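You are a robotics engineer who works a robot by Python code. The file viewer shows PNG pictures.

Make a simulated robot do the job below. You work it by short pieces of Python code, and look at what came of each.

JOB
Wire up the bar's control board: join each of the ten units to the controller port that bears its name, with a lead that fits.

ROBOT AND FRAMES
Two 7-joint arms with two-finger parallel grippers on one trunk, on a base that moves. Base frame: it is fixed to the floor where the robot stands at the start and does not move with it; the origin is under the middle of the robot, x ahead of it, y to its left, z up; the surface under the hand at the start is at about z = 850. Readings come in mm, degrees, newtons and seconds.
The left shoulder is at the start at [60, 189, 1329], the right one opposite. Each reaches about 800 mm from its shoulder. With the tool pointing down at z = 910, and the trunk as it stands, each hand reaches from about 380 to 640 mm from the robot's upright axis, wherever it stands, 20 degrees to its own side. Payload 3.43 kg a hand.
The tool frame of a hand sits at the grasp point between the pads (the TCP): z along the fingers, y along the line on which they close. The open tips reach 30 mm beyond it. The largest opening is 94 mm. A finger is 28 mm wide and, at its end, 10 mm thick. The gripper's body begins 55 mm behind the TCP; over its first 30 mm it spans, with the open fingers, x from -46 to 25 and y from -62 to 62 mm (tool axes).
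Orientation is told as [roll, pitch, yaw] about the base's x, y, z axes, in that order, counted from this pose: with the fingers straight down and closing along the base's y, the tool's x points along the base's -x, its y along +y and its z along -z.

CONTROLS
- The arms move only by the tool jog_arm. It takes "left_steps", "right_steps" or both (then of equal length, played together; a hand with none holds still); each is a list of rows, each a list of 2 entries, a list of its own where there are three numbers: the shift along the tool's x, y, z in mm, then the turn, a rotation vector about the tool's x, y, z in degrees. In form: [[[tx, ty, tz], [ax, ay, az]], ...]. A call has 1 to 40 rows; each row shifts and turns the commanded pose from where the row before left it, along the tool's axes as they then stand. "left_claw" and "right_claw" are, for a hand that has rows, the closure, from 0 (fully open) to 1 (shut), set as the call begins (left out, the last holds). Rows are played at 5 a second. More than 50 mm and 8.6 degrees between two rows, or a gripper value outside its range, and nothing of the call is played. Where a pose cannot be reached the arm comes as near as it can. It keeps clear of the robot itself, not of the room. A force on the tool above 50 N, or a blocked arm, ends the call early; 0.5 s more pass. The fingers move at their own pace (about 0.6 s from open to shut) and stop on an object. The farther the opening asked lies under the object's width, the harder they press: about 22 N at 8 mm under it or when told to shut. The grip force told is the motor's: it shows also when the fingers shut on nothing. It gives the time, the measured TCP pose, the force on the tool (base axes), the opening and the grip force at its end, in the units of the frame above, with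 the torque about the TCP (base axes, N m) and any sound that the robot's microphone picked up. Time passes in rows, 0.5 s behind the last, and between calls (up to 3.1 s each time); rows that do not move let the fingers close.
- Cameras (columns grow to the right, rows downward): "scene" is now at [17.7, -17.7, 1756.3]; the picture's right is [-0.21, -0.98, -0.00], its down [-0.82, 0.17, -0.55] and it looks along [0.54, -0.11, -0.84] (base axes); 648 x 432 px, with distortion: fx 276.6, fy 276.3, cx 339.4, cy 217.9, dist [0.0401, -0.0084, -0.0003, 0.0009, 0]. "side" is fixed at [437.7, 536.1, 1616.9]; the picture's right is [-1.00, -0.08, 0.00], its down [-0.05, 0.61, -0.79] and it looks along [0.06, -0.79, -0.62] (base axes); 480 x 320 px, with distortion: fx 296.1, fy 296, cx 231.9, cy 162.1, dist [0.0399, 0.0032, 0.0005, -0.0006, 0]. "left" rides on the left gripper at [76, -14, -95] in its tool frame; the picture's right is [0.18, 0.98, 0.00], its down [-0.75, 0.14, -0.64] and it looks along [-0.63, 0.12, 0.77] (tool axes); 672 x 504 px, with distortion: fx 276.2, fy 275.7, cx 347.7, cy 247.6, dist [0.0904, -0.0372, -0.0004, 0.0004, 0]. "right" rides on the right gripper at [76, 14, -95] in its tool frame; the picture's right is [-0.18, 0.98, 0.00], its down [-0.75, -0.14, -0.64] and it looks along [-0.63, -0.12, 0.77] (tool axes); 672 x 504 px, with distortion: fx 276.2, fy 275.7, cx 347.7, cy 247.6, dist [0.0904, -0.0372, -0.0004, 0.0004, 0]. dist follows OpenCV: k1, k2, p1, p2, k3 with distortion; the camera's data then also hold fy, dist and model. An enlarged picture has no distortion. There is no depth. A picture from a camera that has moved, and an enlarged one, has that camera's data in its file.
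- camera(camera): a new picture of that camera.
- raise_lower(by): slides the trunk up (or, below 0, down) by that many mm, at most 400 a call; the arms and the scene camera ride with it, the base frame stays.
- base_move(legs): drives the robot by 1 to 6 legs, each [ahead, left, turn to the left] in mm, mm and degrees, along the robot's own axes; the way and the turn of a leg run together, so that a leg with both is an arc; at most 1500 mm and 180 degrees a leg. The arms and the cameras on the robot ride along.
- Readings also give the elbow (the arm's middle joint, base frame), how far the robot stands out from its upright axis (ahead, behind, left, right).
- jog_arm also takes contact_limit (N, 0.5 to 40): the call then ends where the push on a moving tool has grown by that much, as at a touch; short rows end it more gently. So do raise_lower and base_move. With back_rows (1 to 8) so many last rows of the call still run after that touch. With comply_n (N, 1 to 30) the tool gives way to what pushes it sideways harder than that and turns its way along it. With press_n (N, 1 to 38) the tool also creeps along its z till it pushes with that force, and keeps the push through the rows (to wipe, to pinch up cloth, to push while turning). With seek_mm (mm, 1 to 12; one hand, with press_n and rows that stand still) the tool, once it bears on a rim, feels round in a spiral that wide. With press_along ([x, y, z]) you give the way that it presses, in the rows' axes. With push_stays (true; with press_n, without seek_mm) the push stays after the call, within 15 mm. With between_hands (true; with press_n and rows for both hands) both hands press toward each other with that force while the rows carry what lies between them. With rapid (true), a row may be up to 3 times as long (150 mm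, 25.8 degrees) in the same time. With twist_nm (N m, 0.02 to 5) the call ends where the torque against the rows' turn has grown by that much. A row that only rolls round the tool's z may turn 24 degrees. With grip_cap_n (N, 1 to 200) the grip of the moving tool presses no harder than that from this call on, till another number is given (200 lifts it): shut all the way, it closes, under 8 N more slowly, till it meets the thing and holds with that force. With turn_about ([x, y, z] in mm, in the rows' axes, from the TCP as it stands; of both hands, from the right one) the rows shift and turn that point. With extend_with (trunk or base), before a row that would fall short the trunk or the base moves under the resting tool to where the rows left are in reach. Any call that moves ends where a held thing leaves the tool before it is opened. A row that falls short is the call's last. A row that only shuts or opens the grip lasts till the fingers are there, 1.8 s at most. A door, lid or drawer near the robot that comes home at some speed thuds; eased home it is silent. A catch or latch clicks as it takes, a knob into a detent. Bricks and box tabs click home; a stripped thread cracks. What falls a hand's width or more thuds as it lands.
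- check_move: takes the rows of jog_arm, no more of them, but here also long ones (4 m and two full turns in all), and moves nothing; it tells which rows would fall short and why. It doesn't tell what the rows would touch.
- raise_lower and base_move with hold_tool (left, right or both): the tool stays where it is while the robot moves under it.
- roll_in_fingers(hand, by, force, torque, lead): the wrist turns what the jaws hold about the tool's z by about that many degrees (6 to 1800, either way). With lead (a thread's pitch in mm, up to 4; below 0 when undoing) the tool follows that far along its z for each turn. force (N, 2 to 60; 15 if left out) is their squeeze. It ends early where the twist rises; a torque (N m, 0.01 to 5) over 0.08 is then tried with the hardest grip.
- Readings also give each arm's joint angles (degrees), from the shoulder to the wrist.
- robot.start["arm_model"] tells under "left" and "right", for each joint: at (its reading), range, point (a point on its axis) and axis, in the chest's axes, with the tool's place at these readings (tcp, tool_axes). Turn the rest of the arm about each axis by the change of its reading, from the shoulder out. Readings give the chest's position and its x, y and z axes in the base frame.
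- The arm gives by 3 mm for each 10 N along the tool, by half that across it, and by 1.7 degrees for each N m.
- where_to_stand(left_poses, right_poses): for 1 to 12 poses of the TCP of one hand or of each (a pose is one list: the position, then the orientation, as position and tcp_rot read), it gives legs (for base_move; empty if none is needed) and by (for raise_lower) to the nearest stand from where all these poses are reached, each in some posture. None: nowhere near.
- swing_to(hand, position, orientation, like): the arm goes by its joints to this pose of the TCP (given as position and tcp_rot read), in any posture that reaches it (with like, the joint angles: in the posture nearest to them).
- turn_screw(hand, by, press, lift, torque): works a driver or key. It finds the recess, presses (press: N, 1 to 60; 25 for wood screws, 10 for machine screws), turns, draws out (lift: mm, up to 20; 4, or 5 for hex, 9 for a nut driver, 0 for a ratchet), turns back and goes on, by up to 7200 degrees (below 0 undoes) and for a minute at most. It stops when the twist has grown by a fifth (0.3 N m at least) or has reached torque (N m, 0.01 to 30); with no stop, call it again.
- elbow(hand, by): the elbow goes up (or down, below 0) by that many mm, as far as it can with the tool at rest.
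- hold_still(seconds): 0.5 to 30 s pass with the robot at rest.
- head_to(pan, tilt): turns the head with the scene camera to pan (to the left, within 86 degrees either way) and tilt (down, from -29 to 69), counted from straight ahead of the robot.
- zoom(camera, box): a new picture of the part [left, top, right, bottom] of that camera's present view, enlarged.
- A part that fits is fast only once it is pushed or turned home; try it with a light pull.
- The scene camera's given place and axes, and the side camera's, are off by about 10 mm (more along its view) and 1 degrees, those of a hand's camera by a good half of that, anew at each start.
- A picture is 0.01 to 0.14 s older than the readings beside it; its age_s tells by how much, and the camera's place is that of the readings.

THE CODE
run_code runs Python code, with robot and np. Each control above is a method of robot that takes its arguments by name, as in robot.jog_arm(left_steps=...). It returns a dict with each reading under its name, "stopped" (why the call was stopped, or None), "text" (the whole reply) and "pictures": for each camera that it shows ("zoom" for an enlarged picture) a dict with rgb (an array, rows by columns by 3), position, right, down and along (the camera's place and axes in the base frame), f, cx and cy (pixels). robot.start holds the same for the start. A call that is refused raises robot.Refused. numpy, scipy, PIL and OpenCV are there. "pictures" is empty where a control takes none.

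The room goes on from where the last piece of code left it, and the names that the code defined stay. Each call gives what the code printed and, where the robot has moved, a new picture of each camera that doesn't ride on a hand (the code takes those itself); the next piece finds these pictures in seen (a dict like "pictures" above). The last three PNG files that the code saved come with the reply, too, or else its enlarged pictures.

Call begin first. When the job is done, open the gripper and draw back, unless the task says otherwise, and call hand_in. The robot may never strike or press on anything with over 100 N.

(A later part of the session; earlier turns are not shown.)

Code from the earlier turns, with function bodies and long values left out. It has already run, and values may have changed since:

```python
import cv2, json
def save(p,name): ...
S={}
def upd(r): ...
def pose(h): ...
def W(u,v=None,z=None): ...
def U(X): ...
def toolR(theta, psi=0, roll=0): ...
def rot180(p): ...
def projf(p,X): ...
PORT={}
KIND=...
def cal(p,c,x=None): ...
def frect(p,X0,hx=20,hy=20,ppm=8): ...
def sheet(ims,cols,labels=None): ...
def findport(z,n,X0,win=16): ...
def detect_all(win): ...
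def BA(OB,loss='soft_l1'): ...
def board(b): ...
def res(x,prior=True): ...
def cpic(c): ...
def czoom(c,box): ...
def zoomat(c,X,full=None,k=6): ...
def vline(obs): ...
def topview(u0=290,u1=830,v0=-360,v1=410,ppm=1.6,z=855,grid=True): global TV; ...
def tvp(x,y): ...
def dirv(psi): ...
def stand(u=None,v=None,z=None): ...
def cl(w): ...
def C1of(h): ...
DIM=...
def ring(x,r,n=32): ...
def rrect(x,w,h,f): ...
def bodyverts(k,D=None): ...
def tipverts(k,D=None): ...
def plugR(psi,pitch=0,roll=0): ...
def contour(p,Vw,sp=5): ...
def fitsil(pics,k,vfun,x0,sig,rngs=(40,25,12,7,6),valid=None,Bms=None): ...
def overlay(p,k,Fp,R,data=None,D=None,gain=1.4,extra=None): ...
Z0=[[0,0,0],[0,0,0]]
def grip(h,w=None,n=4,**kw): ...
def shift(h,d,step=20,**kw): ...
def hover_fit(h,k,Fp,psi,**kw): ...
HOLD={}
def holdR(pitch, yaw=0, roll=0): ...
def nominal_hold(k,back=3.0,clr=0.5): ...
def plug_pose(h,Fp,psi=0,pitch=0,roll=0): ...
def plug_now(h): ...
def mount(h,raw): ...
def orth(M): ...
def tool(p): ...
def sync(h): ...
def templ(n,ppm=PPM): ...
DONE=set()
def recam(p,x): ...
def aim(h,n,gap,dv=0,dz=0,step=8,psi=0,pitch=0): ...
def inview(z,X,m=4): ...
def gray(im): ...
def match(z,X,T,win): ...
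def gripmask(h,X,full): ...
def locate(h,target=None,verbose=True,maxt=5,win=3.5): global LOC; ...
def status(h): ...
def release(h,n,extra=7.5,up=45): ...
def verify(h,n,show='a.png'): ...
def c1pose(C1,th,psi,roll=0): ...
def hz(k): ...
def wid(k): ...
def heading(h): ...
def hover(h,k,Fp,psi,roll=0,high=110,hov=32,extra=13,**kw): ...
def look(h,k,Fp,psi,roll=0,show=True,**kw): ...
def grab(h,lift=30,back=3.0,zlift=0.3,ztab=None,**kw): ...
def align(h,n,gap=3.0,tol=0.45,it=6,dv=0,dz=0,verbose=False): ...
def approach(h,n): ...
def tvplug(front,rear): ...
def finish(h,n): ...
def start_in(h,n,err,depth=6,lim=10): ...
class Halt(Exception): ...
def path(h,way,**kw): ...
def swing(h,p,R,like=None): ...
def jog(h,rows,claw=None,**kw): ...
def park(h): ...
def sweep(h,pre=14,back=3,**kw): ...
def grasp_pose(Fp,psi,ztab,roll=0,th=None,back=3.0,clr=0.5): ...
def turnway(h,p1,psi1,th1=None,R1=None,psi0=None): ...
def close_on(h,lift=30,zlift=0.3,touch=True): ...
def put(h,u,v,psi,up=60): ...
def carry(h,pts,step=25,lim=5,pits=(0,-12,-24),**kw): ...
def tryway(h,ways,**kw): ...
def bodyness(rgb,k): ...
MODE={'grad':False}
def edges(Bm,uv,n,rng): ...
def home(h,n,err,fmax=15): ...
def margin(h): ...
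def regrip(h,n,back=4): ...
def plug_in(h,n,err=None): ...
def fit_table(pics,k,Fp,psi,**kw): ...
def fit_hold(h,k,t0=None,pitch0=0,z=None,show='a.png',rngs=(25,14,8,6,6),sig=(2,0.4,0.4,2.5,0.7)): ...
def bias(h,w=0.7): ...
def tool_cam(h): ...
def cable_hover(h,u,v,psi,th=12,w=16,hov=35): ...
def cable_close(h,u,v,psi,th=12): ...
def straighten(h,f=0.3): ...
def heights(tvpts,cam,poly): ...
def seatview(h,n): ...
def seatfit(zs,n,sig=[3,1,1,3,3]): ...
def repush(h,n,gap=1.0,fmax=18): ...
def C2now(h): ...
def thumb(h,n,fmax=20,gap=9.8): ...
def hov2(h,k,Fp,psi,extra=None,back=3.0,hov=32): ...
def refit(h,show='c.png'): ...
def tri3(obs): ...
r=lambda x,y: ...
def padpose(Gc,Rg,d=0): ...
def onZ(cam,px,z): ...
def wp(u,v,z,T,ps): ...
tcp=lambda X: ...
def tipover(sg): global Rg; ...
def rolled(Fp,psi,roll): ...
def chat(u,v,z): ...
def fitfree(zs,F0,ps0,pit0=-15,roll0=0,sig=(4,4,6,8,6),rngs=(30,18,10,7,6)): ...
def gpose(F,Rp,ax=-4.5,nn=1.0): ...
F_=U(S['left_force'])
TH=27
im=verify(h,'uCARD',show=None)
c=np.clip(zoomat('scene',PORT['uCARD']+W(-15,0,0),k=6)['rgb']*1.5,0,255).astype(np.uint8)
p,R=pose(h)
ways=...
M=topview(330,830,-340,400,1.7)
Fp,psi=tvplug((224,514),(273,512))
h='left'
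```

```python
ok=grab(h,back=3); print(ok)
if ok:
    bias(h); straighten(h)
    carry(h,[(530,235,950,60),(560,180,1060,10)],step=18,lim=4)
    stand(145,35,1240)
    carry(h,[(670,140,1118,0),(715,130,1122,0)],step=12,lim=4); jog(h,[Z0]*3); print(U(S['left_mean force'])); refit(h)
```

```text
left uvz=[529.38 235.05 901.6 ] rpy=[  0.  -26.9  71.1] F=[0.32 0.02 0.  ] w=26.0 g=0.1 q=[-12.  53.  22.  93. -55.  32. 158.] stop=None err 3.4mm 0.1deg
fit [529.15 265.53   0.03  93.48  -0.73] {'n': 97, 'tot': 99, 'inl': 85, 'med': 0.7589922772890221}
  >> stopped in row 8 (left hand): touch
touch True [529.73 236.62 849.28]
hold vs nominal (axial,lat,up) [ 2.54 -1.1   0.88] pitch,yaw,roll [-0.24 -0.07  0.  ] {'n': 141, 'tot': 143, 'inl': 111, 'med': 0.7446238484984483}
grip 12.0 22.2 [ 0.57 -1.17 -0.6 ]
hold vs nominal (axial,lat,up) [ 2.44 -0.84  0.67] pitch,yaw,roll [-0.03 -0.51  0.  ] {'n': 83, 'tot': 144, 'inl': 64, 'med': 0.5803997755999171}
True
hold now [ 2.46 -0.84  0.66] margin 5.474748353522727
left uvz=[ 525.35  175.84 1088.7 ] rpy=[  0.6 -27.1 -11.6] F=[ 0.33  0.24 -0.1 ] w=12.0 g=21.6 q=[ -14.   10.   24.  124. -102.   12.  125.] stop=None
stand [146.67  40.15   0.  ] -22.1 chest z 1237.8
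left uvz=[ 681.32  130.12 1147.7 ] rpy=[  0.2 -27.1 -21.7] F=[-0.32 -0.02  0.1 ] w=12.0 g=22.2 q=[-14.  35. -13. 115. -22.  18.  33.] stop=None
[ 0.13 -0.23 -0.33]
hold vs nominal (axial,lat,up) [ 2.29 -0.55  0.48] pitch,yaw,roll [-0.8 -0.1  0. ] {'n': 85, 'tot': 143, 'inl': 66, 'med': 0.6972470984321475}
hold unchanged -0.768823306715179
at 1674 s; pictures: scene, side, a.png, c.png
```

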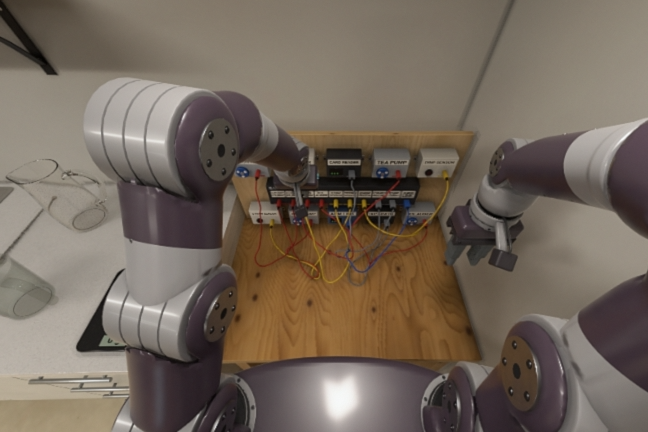

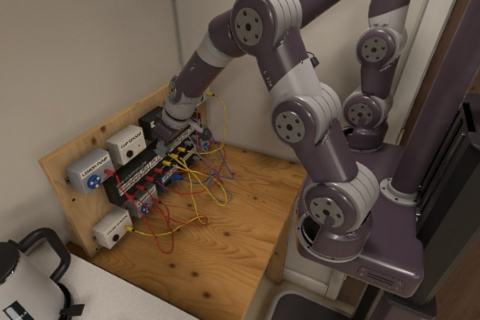

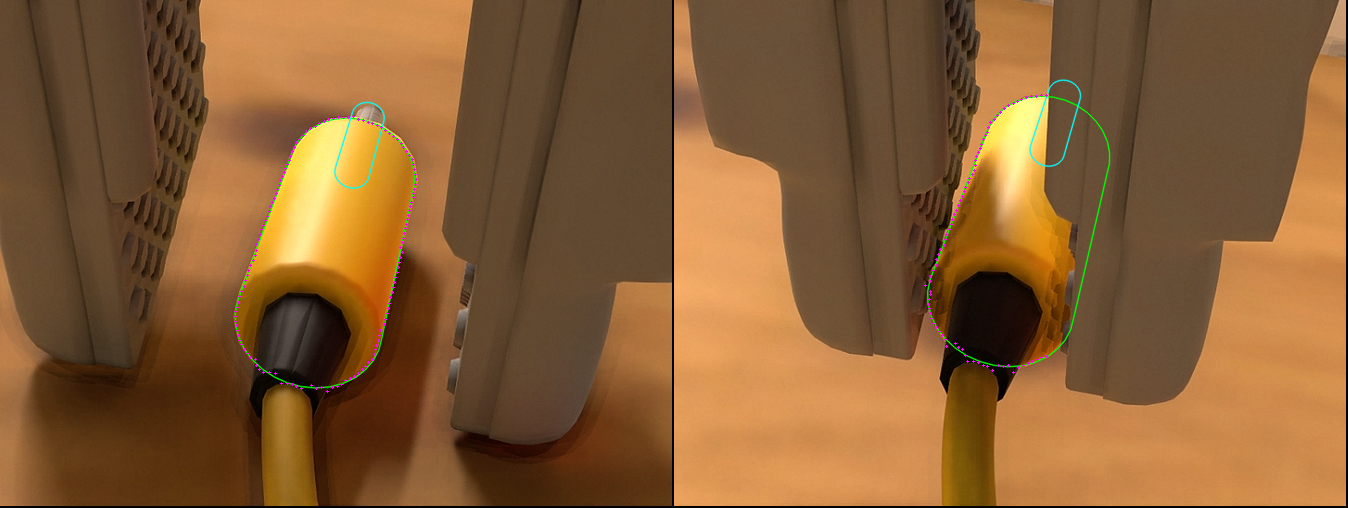

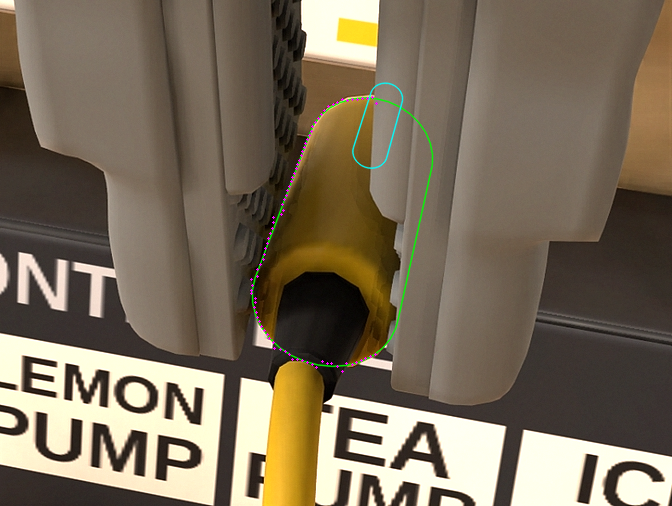

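```python
HOLD[h]['t']=HOLD[h]['t']+holdR(0)@np.array([0,0.35,0])
ok=plug_in(h,'uCUPS'); print(ok)
```

```text
left uvz=[ 719.52  128.57 1147.1 ] rpy=[  0.1 -27.  -21.7] F=[0.65 0.26 0.1 ] w=12.0 g=22.2 q=[-13.  41. -14. 106. -17.  22.  27.] stop=None
loc 230/231/295 rms 0.05 corr [-0.02 -0.07 -0.01] [ 0.27  0.12 -0.61] sd [0.04 0.02 0.02] | tip-port [-16.21  -1.29  -0.45] ypr [0.07 0.17 0.15]
aligned 5 n 216 sd [0.04 0.02 0.02] [-2.96  0.83  0.42] [ 0.03  0.11 -0.31]
start [4.01 0.44 0.38] F [-2.75 -0.67 -0.4 ] stopped False n 209
  push [7.3  0.4  0.34] F [-4.33 -1.3   0.2 ] snap False
  push [ 9.    0.16 -0.  ] F [-9.15  0.54  0.3 ] snap False
  >> heard: snap
  push [12.77 -0.01 -0.45] F [-8.54  0.9   0.  ] snap True
  push [13.69  0.02 -0.43] F [-9.58  0.8  -1.3 ] snap True
  push [13.83  0.02 -0.45] F [-11.11  -1.85  -0.6 ] snap True
   F [-9.92 -1.05  1.  ] T [-0.03  0.27 -0.04] w 12.0 stop False
   F [0.65 0.26 0.5 ] T [ 0.05  0.02 -0.04] w 19.9 stop False
seat uCUPS [-0.01  0.03  0.23 -0.15  0.79] {'n': 115, 'tot': 117, 'inl': 102, 'med': 0.4894581592160604}
True
at 1693 s; pictures: scene, side, a.png
```

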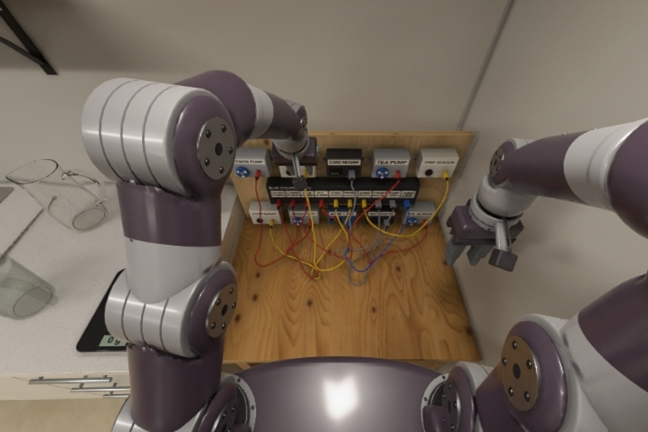

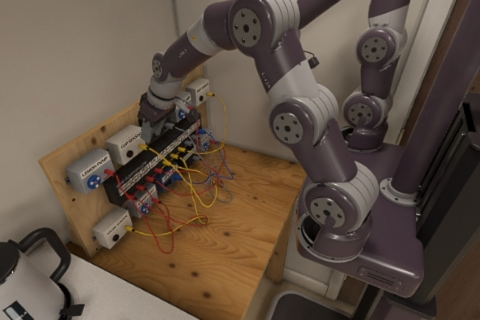

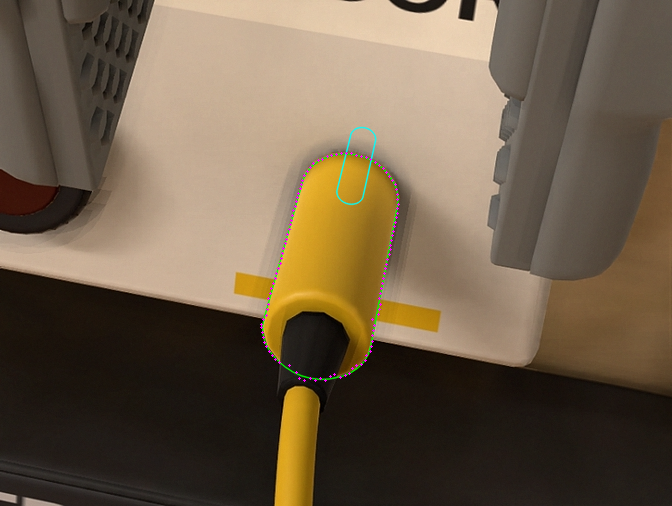

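```python
def seatq(h,n,x,k_=6):
    k=KIND[n[1:]]; z=recam(zoomat(h,PORT[n]+W(-14,0,0),k=k_),x); best=None
    def vf(y): return bodyverts(k)@plugR(y[3],y[4]).T+PORT[n]+W(y[:3])
    MODE['grad']=True
    for u0 in(0,-3):
        y,info=fitsil([z],k,vf,[u0,0,0,0,0],[3,0.15,0.15,0.7,0.7],rngs=(10,7,6,6))
        if best is None or info['inl']>best[1]['inl']: best=(y,info)
    y,info=best
    im=np.clip(z['rgb']*1.6,0,255).astype(np.uint8).copy()
    V=projf(z,bodyverts(k)@plugR(0,0).T+PORT[n]); cv2.polylines(im,[(cv2.convexHull(V.astype(np.float32))*16).astype(np.int32)],True,(0,255,0),1,cv2.LINE_AA,4)
    c_=V.mean(0).astype(int); im=cv2.getRectSubPix(im,(260,260),(float(c_[0]),float(c_[1])))[::-1,::-1].copy()
    cv2.putText(im,f"{n} {y[0]:.1f}",(4,18),0,0.6,(255,255,255),2)
    return y,info,im
RES={}
def survey(h,v,names,u=610,z=1140,T=12):
    tryway(h,[[(W(u,v,z),toolR(T_))] for T_ in(T,T+8,T-8)],step=30,claw=0.0,contact_limit=5); jog(h,[Z0])
    locate(h,names[0],verbose=False); x=LOC['x']; print('features',LOC['n'])
    for n in names:
        y,info,im=seatq(h,n,x); RES[n]=(y,info['inl'],info['tot'],im); print(n,y.round(2),info['inl'],info['tot'])
path(h,[(W(640,130,1190),toolR(27))],step=20,contact_limit=5)
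survey(h,215,['cSYRUP','cLEMON','uSTRAW','uLEMON'])
survey(h,120,['cTEA','cICE','uSYRUP','uCUPS'])
survey(h,15,['cCUPS','cSTRAW','cDRIP','uARM','uCARD'],u=600)
save(sheet([r_[3] for r_ in RES.values()],5),'a.png')
```

```text
left uvz=[ 636.81  129.68 1188.  ] rpy=[ -0.2 -27.1 -21.8] F=[-0.69 -0.17 -0.2 ] w=33.0 g=0.0 q=[-16.  23. -12. 122. -19.  21.  32.] stop=None
left uvz=[ 611.41  215.69 1138.9 ] rpy=[  0.4 -12.1 -21.7] F=[ 0.54 -0.54  0.4 ] w=94.1 g=0.1 q=[ -2.  27.  -9. 120.  -2.  29.   3.] stop=None
features 153
cSYRUP [ 0.79  0.04  0.03 -0.31  0.26] 43 71
cLEMON [ 1.02  0.02  0.03 -0.08  0.34] 54 73
uSTRAW [ 0.31  0.03 -0.   -0.19 -0.15] 54 65
uLEMON [ 1.33 -0.01  0.    0.17  0.02] 4 78
left uvz=[ 612.63  116.9  1142.9 ] rpy=[  0.  -12.2 -21.6] F=[-0.17  0.15 -0.2 ] w=94.1 g=0.0 q=[-16.  29.  -9. 116.  -6.  32.  22.] stop=None
features 170
cTEA [ 0.84  0.06  0.05 -0.45  0.59] 43 71
cICE [ 1.16  0.07  0.03 -0.3   0.34] 45 72
uSYRUP [ 0.17  0.15  0.01 -0.8  -0.04] 60 65
uCUPS [-3.42 -0.04 -0.01  0.56  0.22] 3 79
left uvz=[ 598.37   13.98 1141.  ] rpy=[  0.  -11.5 -22.1] F=[ 0.58 -0.09 -0.3 ] w=94.1 g=0.2 q=[-31.  34.  -9. 108. -10.  38.  38.] stop=None
features 149
cCUPS [ 1.08  0.02  0.04 -0.43  0.47] 35 68
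cSTRAW [ 0.94  0.17  0.02 -1.24  0.4 ] 44 69
cDRIP [ 0.88  0.03  0.02 -0.17  0.22] 46 71
uARM [ 0.01  0.15 -0.01 -0.54 -0.11] 42 74
uCARD [-3.69 -0.07  0.    0.21 -0.01] 9 91
at 1711 s; pictures: scene, side, a.png
```

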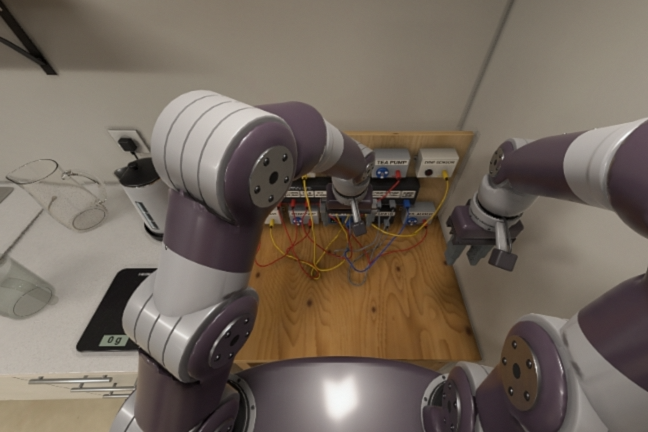

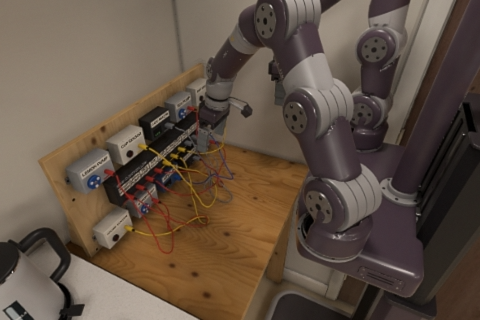

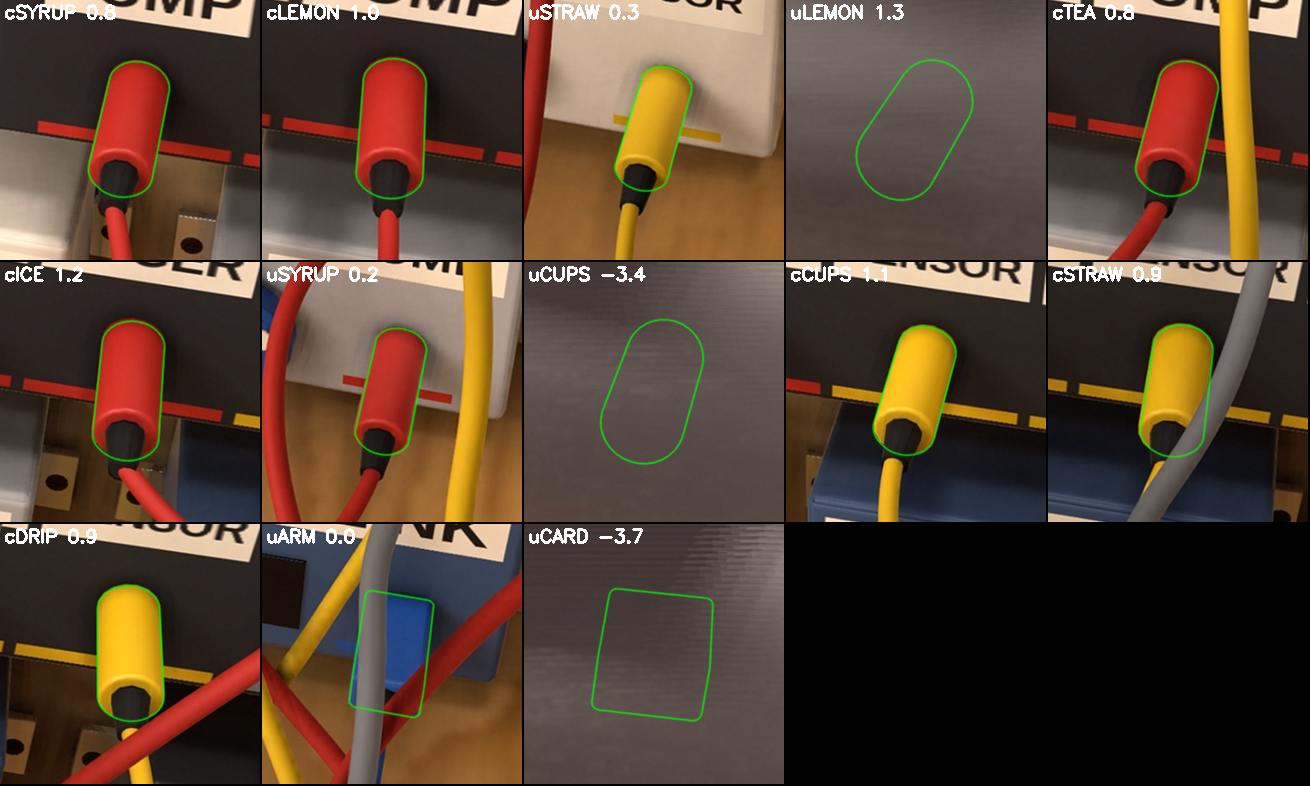

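```python
RES={}
survey(h,30,['uCARD','uARM'],u=620,z=1235,T=20)
survey(h,200,['uLEMON','uCUPS'],u=620,z=1235,T=20)
park('left'); h='right'
survey(h,-140,['cCARD','cCAM','cARM','uCAM'],u=595,z=1150,T=14)
survey(h,-200,['uICE','uTEA','uDRIP'],u=610,z=1230,T=20)
save(sheet([r_[3] for r_ in RES.values()],4),'a.png')
```

```text
left uvz=[ 620.08   31.9  1236.4 ] rpy=[ -0.1 -19.8 -21.9] F=[-0.28 -0.11 -0.4 ] w=94.1 g=0.1 q=[-29.  26. -12. 105. -13.  45.  37.] stop=None
features 151
uCARD [ 0.1   0.07  0.   -0.19  0.27] 79 87
uARM [ 0.04  0.09 -0.01 -0.35 -0.09] 47 78
left uvz=[ 618.79  196.67 1234.9 ] rpy=[ -0.3 -20.2 -21.5] F=[ 1.36  0.65 -0.2 ] w=94.1 g=0.0 q=[ -5.  16.  -9. 116.  -2.  37.   7.] stop=None
features 127
uLEMON [0.22 0.12 0.05 0.03 0.04] 68 73
uCUPS [ 0.14  0.08  0.01 -0.34  0.86] 69 78
left uvz=[ 592.2   198.01 1235.2 ] rpy=[ -0.3 -20.3 -21.6] F=[0.19 0.07 1.1 ] w=94.1 g=0.1 q=[ -5.  11.  -9. 122.  -3.  36.   7.] stop=None
left uvz=[ 457.74  326.83 1209.1 ] rpy=[  0.    0.  -21.9] F=[ 1.41  0.24 -1.4 ] w=94.1 g=0.0 q=[ 22.   3.  -6. 131.   0.  52. -22.] stop=None
right uvz=[ 595.62 -138.51 1151.1 ] rpy=[  0.  -13.8 -21.8] F=[-0.71  0.15  0.  ] w=94.0 g=0.0 q=[ -2.  22.  -6. 123.  -1.  28.   3.] stop=None
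features 90
cCARD [-0.18  0.03  0.04 -0.97  0.56] 72 78
cCAM [0.13 0.1  0.03 0.11 0.6 ] 67 76
cARM [ 0.61 -0.    0.04  0.21  0.42] 68 77
uCAM [-0.15  0.16  0.02 -0.61  0.26] 61 70
right uvz=[ 610.51 -203.31 1226.7 ] rpy=[  0.1 -20.1 -21.6] F=[-0.2   0.78  0.1 ] w=94.0 g=0.1 q=[  9.  16. -10. 119.   6.  36. -13.] stop=None
features 68
uICE [ 0.37  0.12 -0.02 -0.8   0.08] 56 64
uTEA [-0.01  0.1   0.05 -0.47 -0.1 ] 65 74
uDRIP [-0.07  0.1  -0.06 -0.69 -0.05] 63 69
at 1738 s; pictures: scene, side, a.png
```

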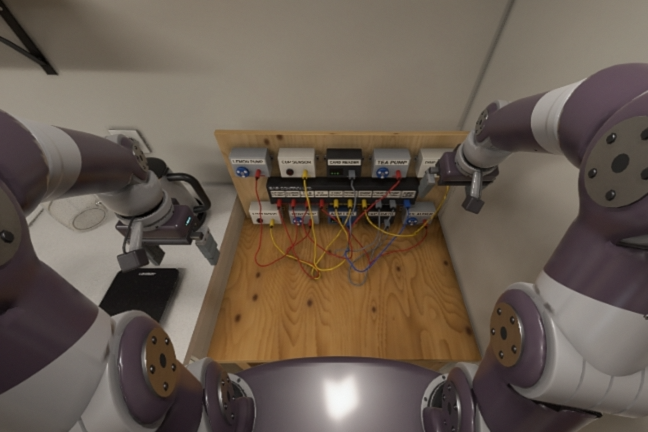

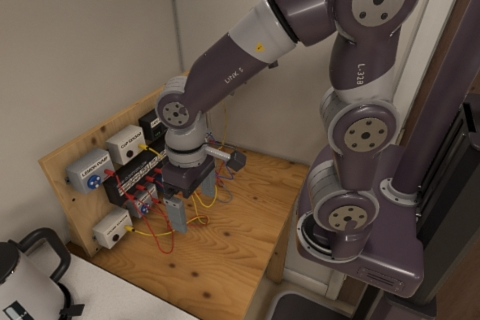

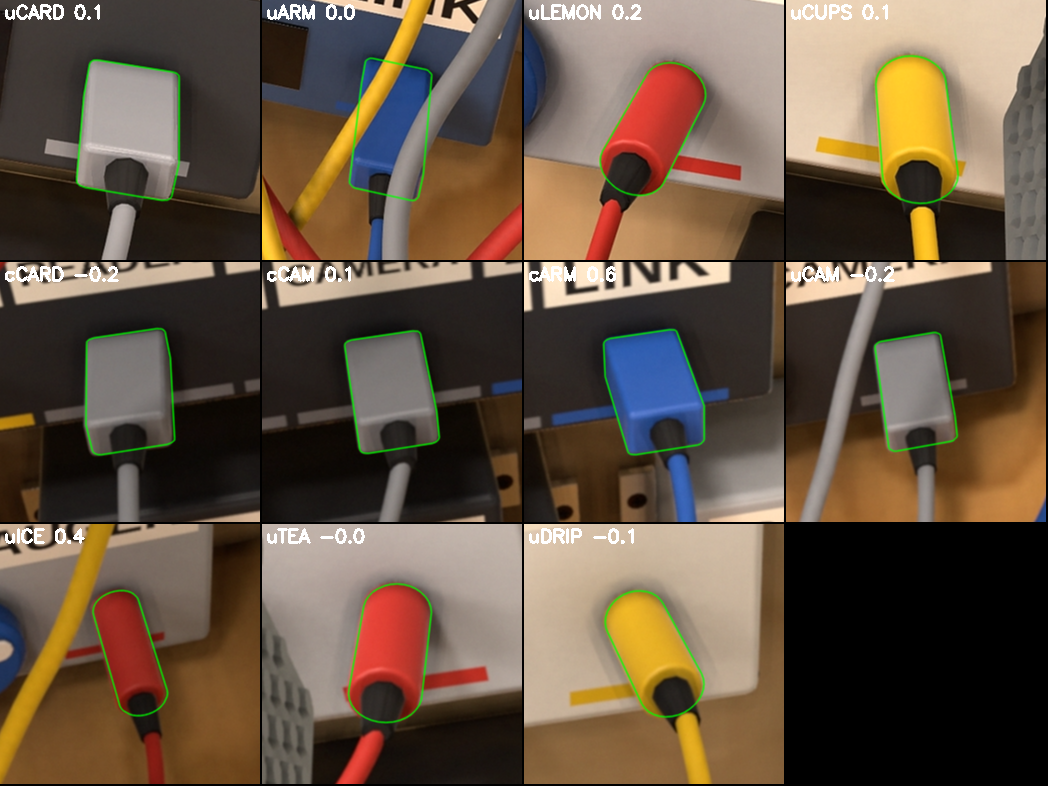

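```python
grip('right',40,n=4); park('right'); stand(110,35,1240)
full=cpic('scene'); cs=[W(u,v,z) for u,v,z in((781,330,1190),(781,-330,1190),(540,330,850),(540,-330,850))]; uv=projf(full,np.array(cs)); print(uv.round(0))
x0,y0=uv.min(0); x1,y1=uv.max(0)
Z=[czoom('scene',[x,y,x+108,y+72]) for x in np.linspace(x0-6,x1-102,3) for y in np.linspace(y0-4,y1-68,3)]
# stitch into one virtual pinhole view
cam=zoomat('scene',W(720,0,1000),k=2.4); Wd,Hd=1500,960; f=cam['f']*2.25
xx,yy=np.meshgrid(np.arange(Wd)-Wd/2,np.arange(Hd)-Hd/2); D=(xx[...,None]*cam['right']+yy[...,None]*cam['down'])/f+cam['along']; X=(cam['position']+D*800).reshape(-1,3)
acc=np.zeros((Hd,Wd,3)); ws=np.zeros((Hd,Wd))
for z in Z:
    q=projf(z,X).reshape(Hd,Wd,2).astype(np.float32); hh,ww=z['rgb'].shape[:2]
    w=np.clip(np.minimum(np.minimum(q[...,0],ww-1-q[...,0]),np.minimum(q[...,1],hh-1-q[...,1])),0,60)**2
    acc+=cv2.remap(z['rgb'],q[...,0],q[...,1],cv2.INTER_LINEAR)*w[...,None]; ws+=w
save(np.clip(acc/np.maximum(ws,1e-6)[...,None]*1.3,0,255).astype(np.uint8),'a.png')
```

```text
right uvz=[ 590.4   -56.93 1228.3 ] rpy=[ -0.1 -20.  -21.6] F=[ 0.63  0.04 -0.5 ] w=40.1 g=0.0 q=[-17.  14.  -9. 120. -10.  36.  24.] stop=None
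right uvz=[ 516.01  -59.93 1167.9 ] rpy=[ -0.4   0.  -21.6] F=[-1.24  0.15  0.1 ] w=40.1 g=0.1 q=[-17.  16.  -4. 124.  -0.  45.  17.] stop=None
right uvz=[ 455.58 -215.21 1205.6 ] rpy=[  0.5   0.1 -22. ] F=[ 0.91  0.69 -0.7 ] w=40.1 g=0.0 q=[ 14.   1.  -5. 133.   1.  50. -15.] stop=None
stand [107.83  30.89   0.  ] -21.6 chest z 1238.9
[[229. 142.]
 [472. 143.]
 [243. 280.]
 [454. 281.]]
at 1746 s; pictures: scene, side, a.png
```

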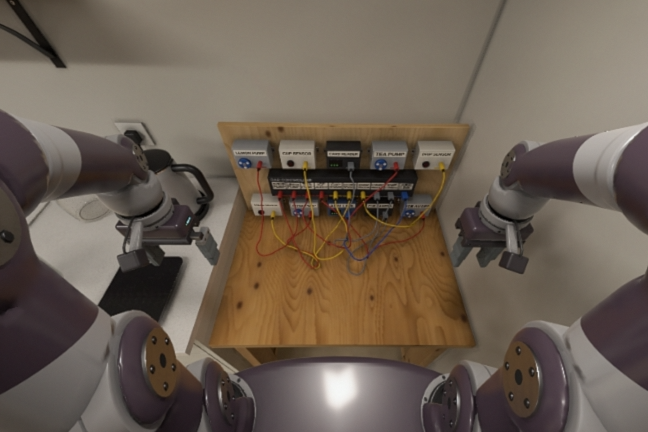

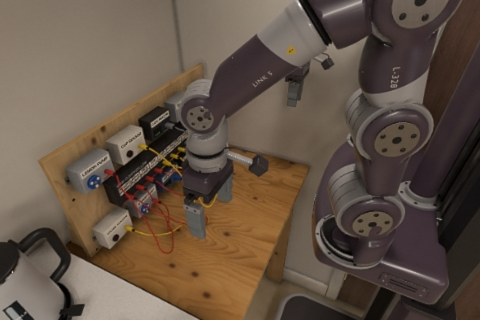

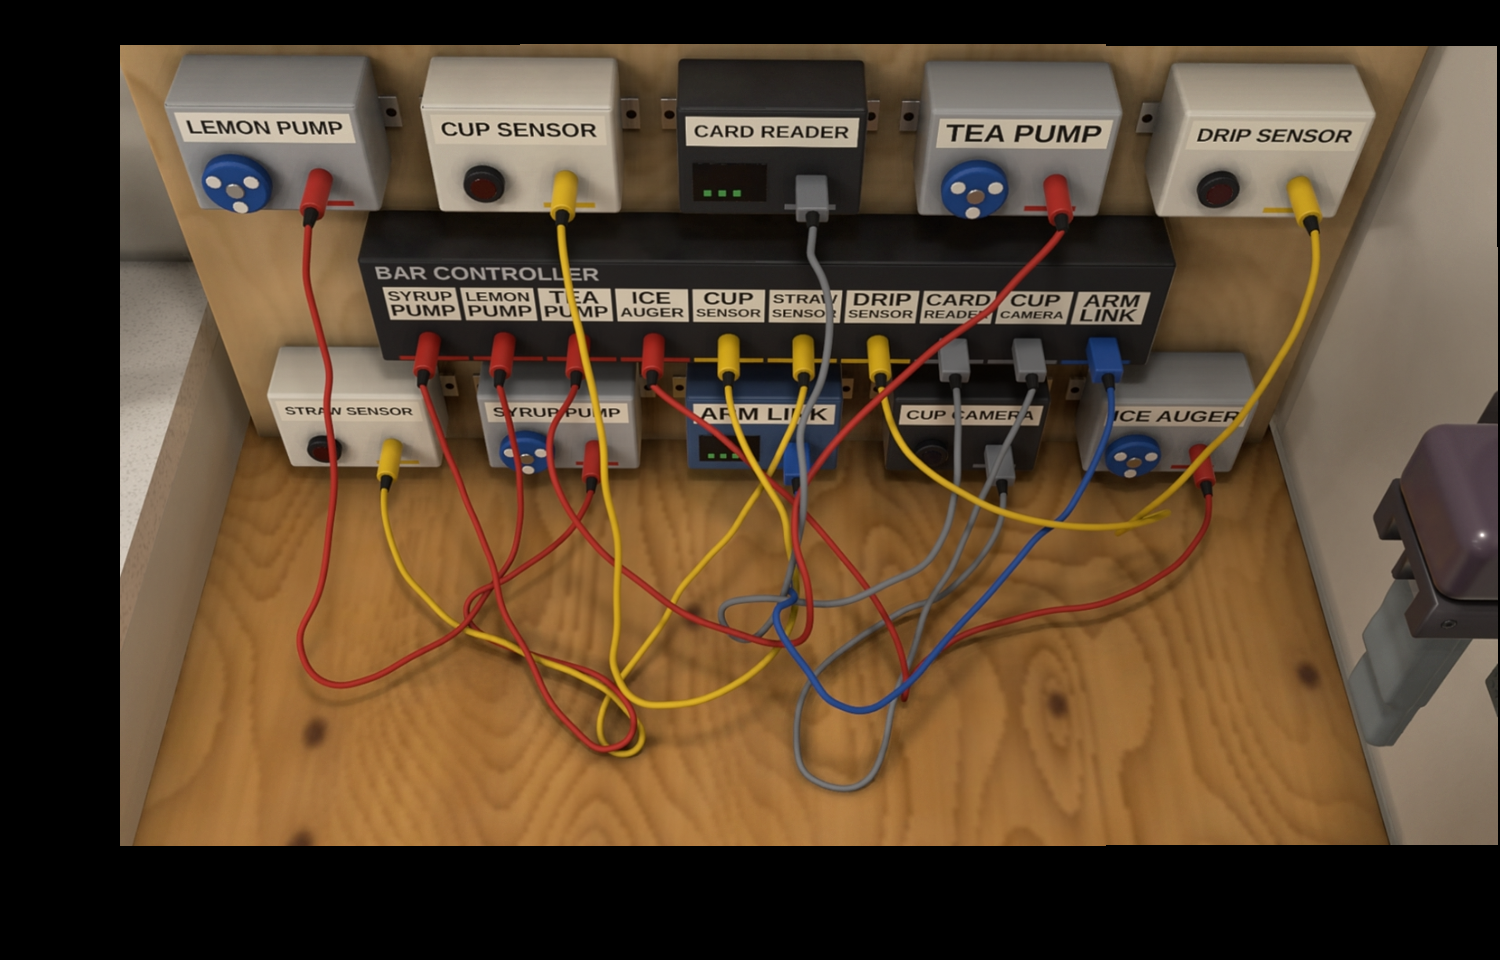

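```python
path('left',[(W(470,250,1130),toolR(10,-15))],step=30,contact_limit=5)
X=W(680,195,875); full=sync('left'); a=zoomat('left',X,full,k=3)
path('left',[(W(500,110,1130),toolR(10,15))],step=30,contact_limit=5); full=sync('left'); a2=zoomat('left',X,full,k=3)
save(np.clip(sheet([rot180(a),rot180(a2)],2)*1.3,0,255).astype(np.uint8),'a.png')
```

```text
left uvz=[ 467.92  250.36 1128.8 ] rpy=[  0.2  -9.8 -36.8] F=[-1.3  -0.52 -0.2 ] w=94.1 g=0.2 q=[  8.  10.   3. 136.  10.  23. -32.] stop=None
left uvz=[ 498.2   108.47 1131.7 ] rpy=[  0.1 -10.   -7.1] F=[-1.06  0.22  0.4 ] w=94.1 g=0.1 q=[-22.  16.   2. 125. -12.  29.  48.] stop=None
at 1757 s; pictures: scene, side, a.png
```

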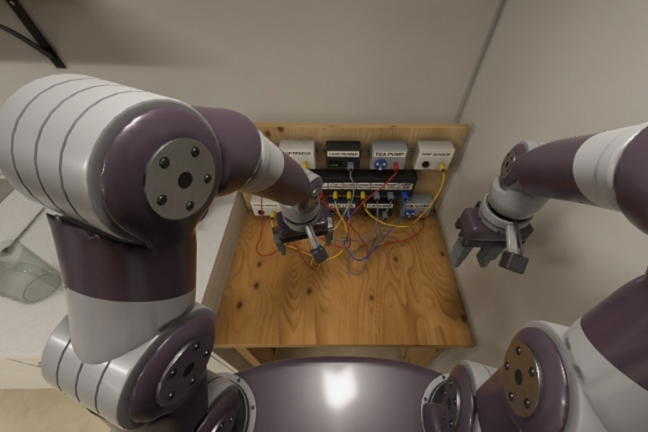

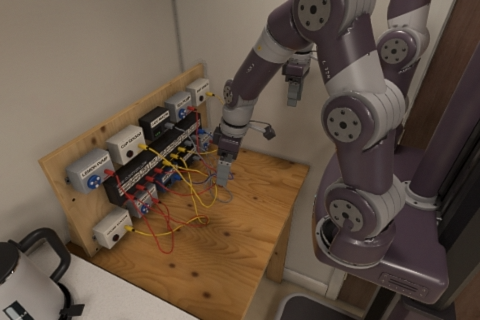

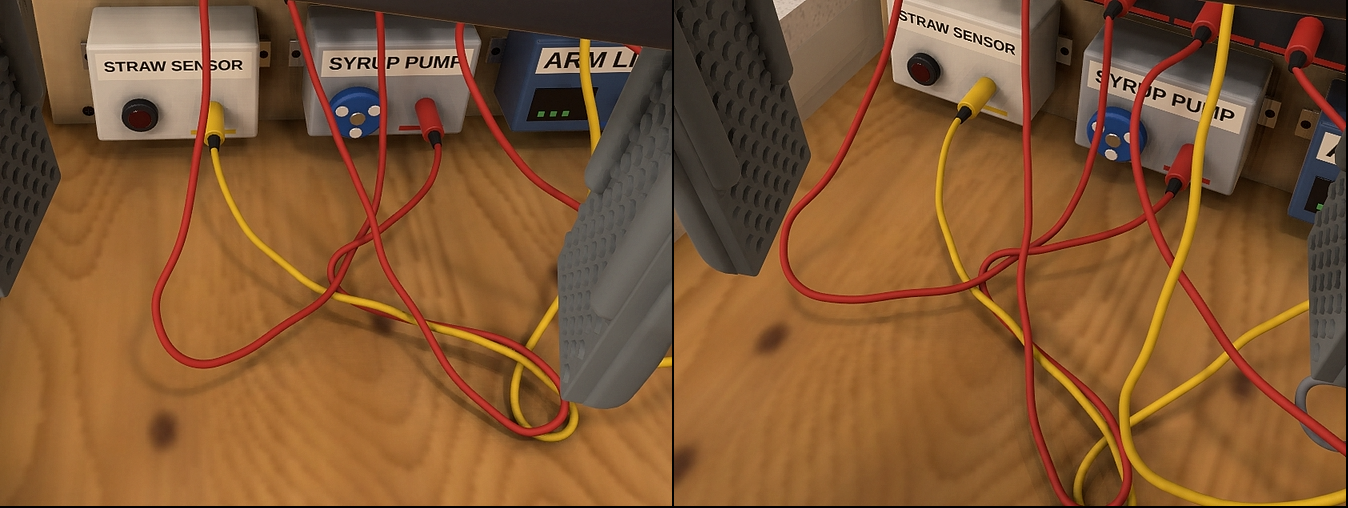

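```python
park('left'); jog('right',[Z0]*4,0.0); stand(20,35,1260)
upd(robot.hold_still(seconds=3))
print(S['left_width'],S['right_width'],U(pose('left')[0]),U(pose('right')[0]))
a=zoomat('scene',W(740,0,1000),k=2.9); b=zoomat('side',W(700,30,980),k=2.0)
save(np.clip(sheet([a['rgb'],b['rgb']],2)*1.25,0,255).astype(np.uint8),'a.png')
```

```text
left uvz=[ 421.73  322.9  1209.2 ] rpy=[ -0.1  -0.2 -21.6] F=[ 0.48 -0.13 -0.3 ] w=94.1 g=0.1 q=[ 22.   2.  -2. 129.   0.  52. -22.] stop=None
stand [22.81 39.69  0.  ] -21.9 chest z 1258.0
94.1 94.1 [ 333.57  326.35 1230.3 ] [ 332.19 -214.95 1227.7 ]
at 1768 s; pictures: scene, side, a.png
```

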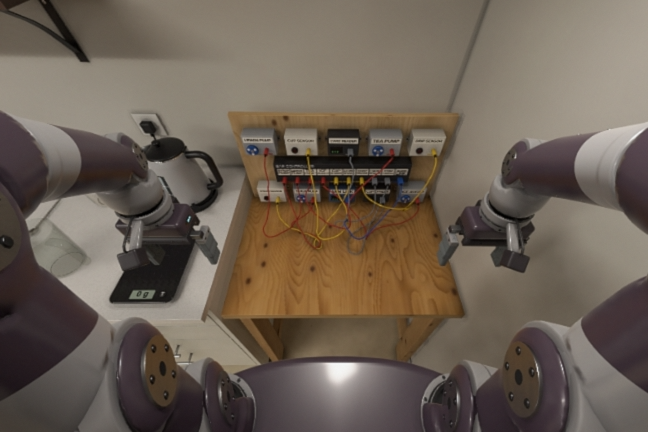

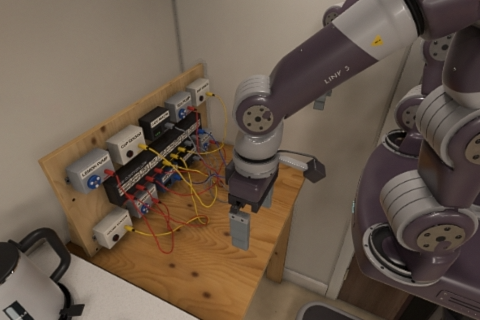

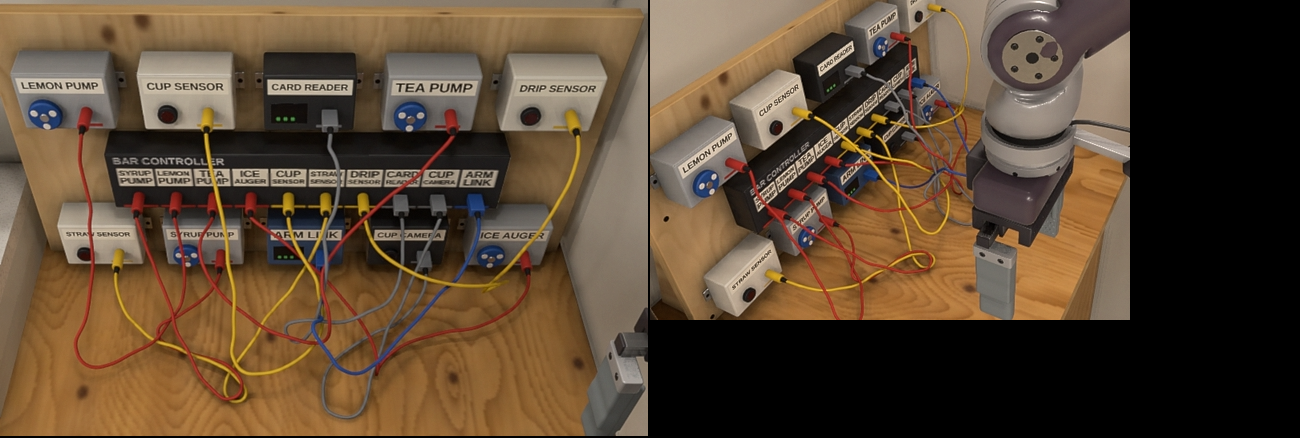

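Request:
hand_in()

```text
Handed in.
```

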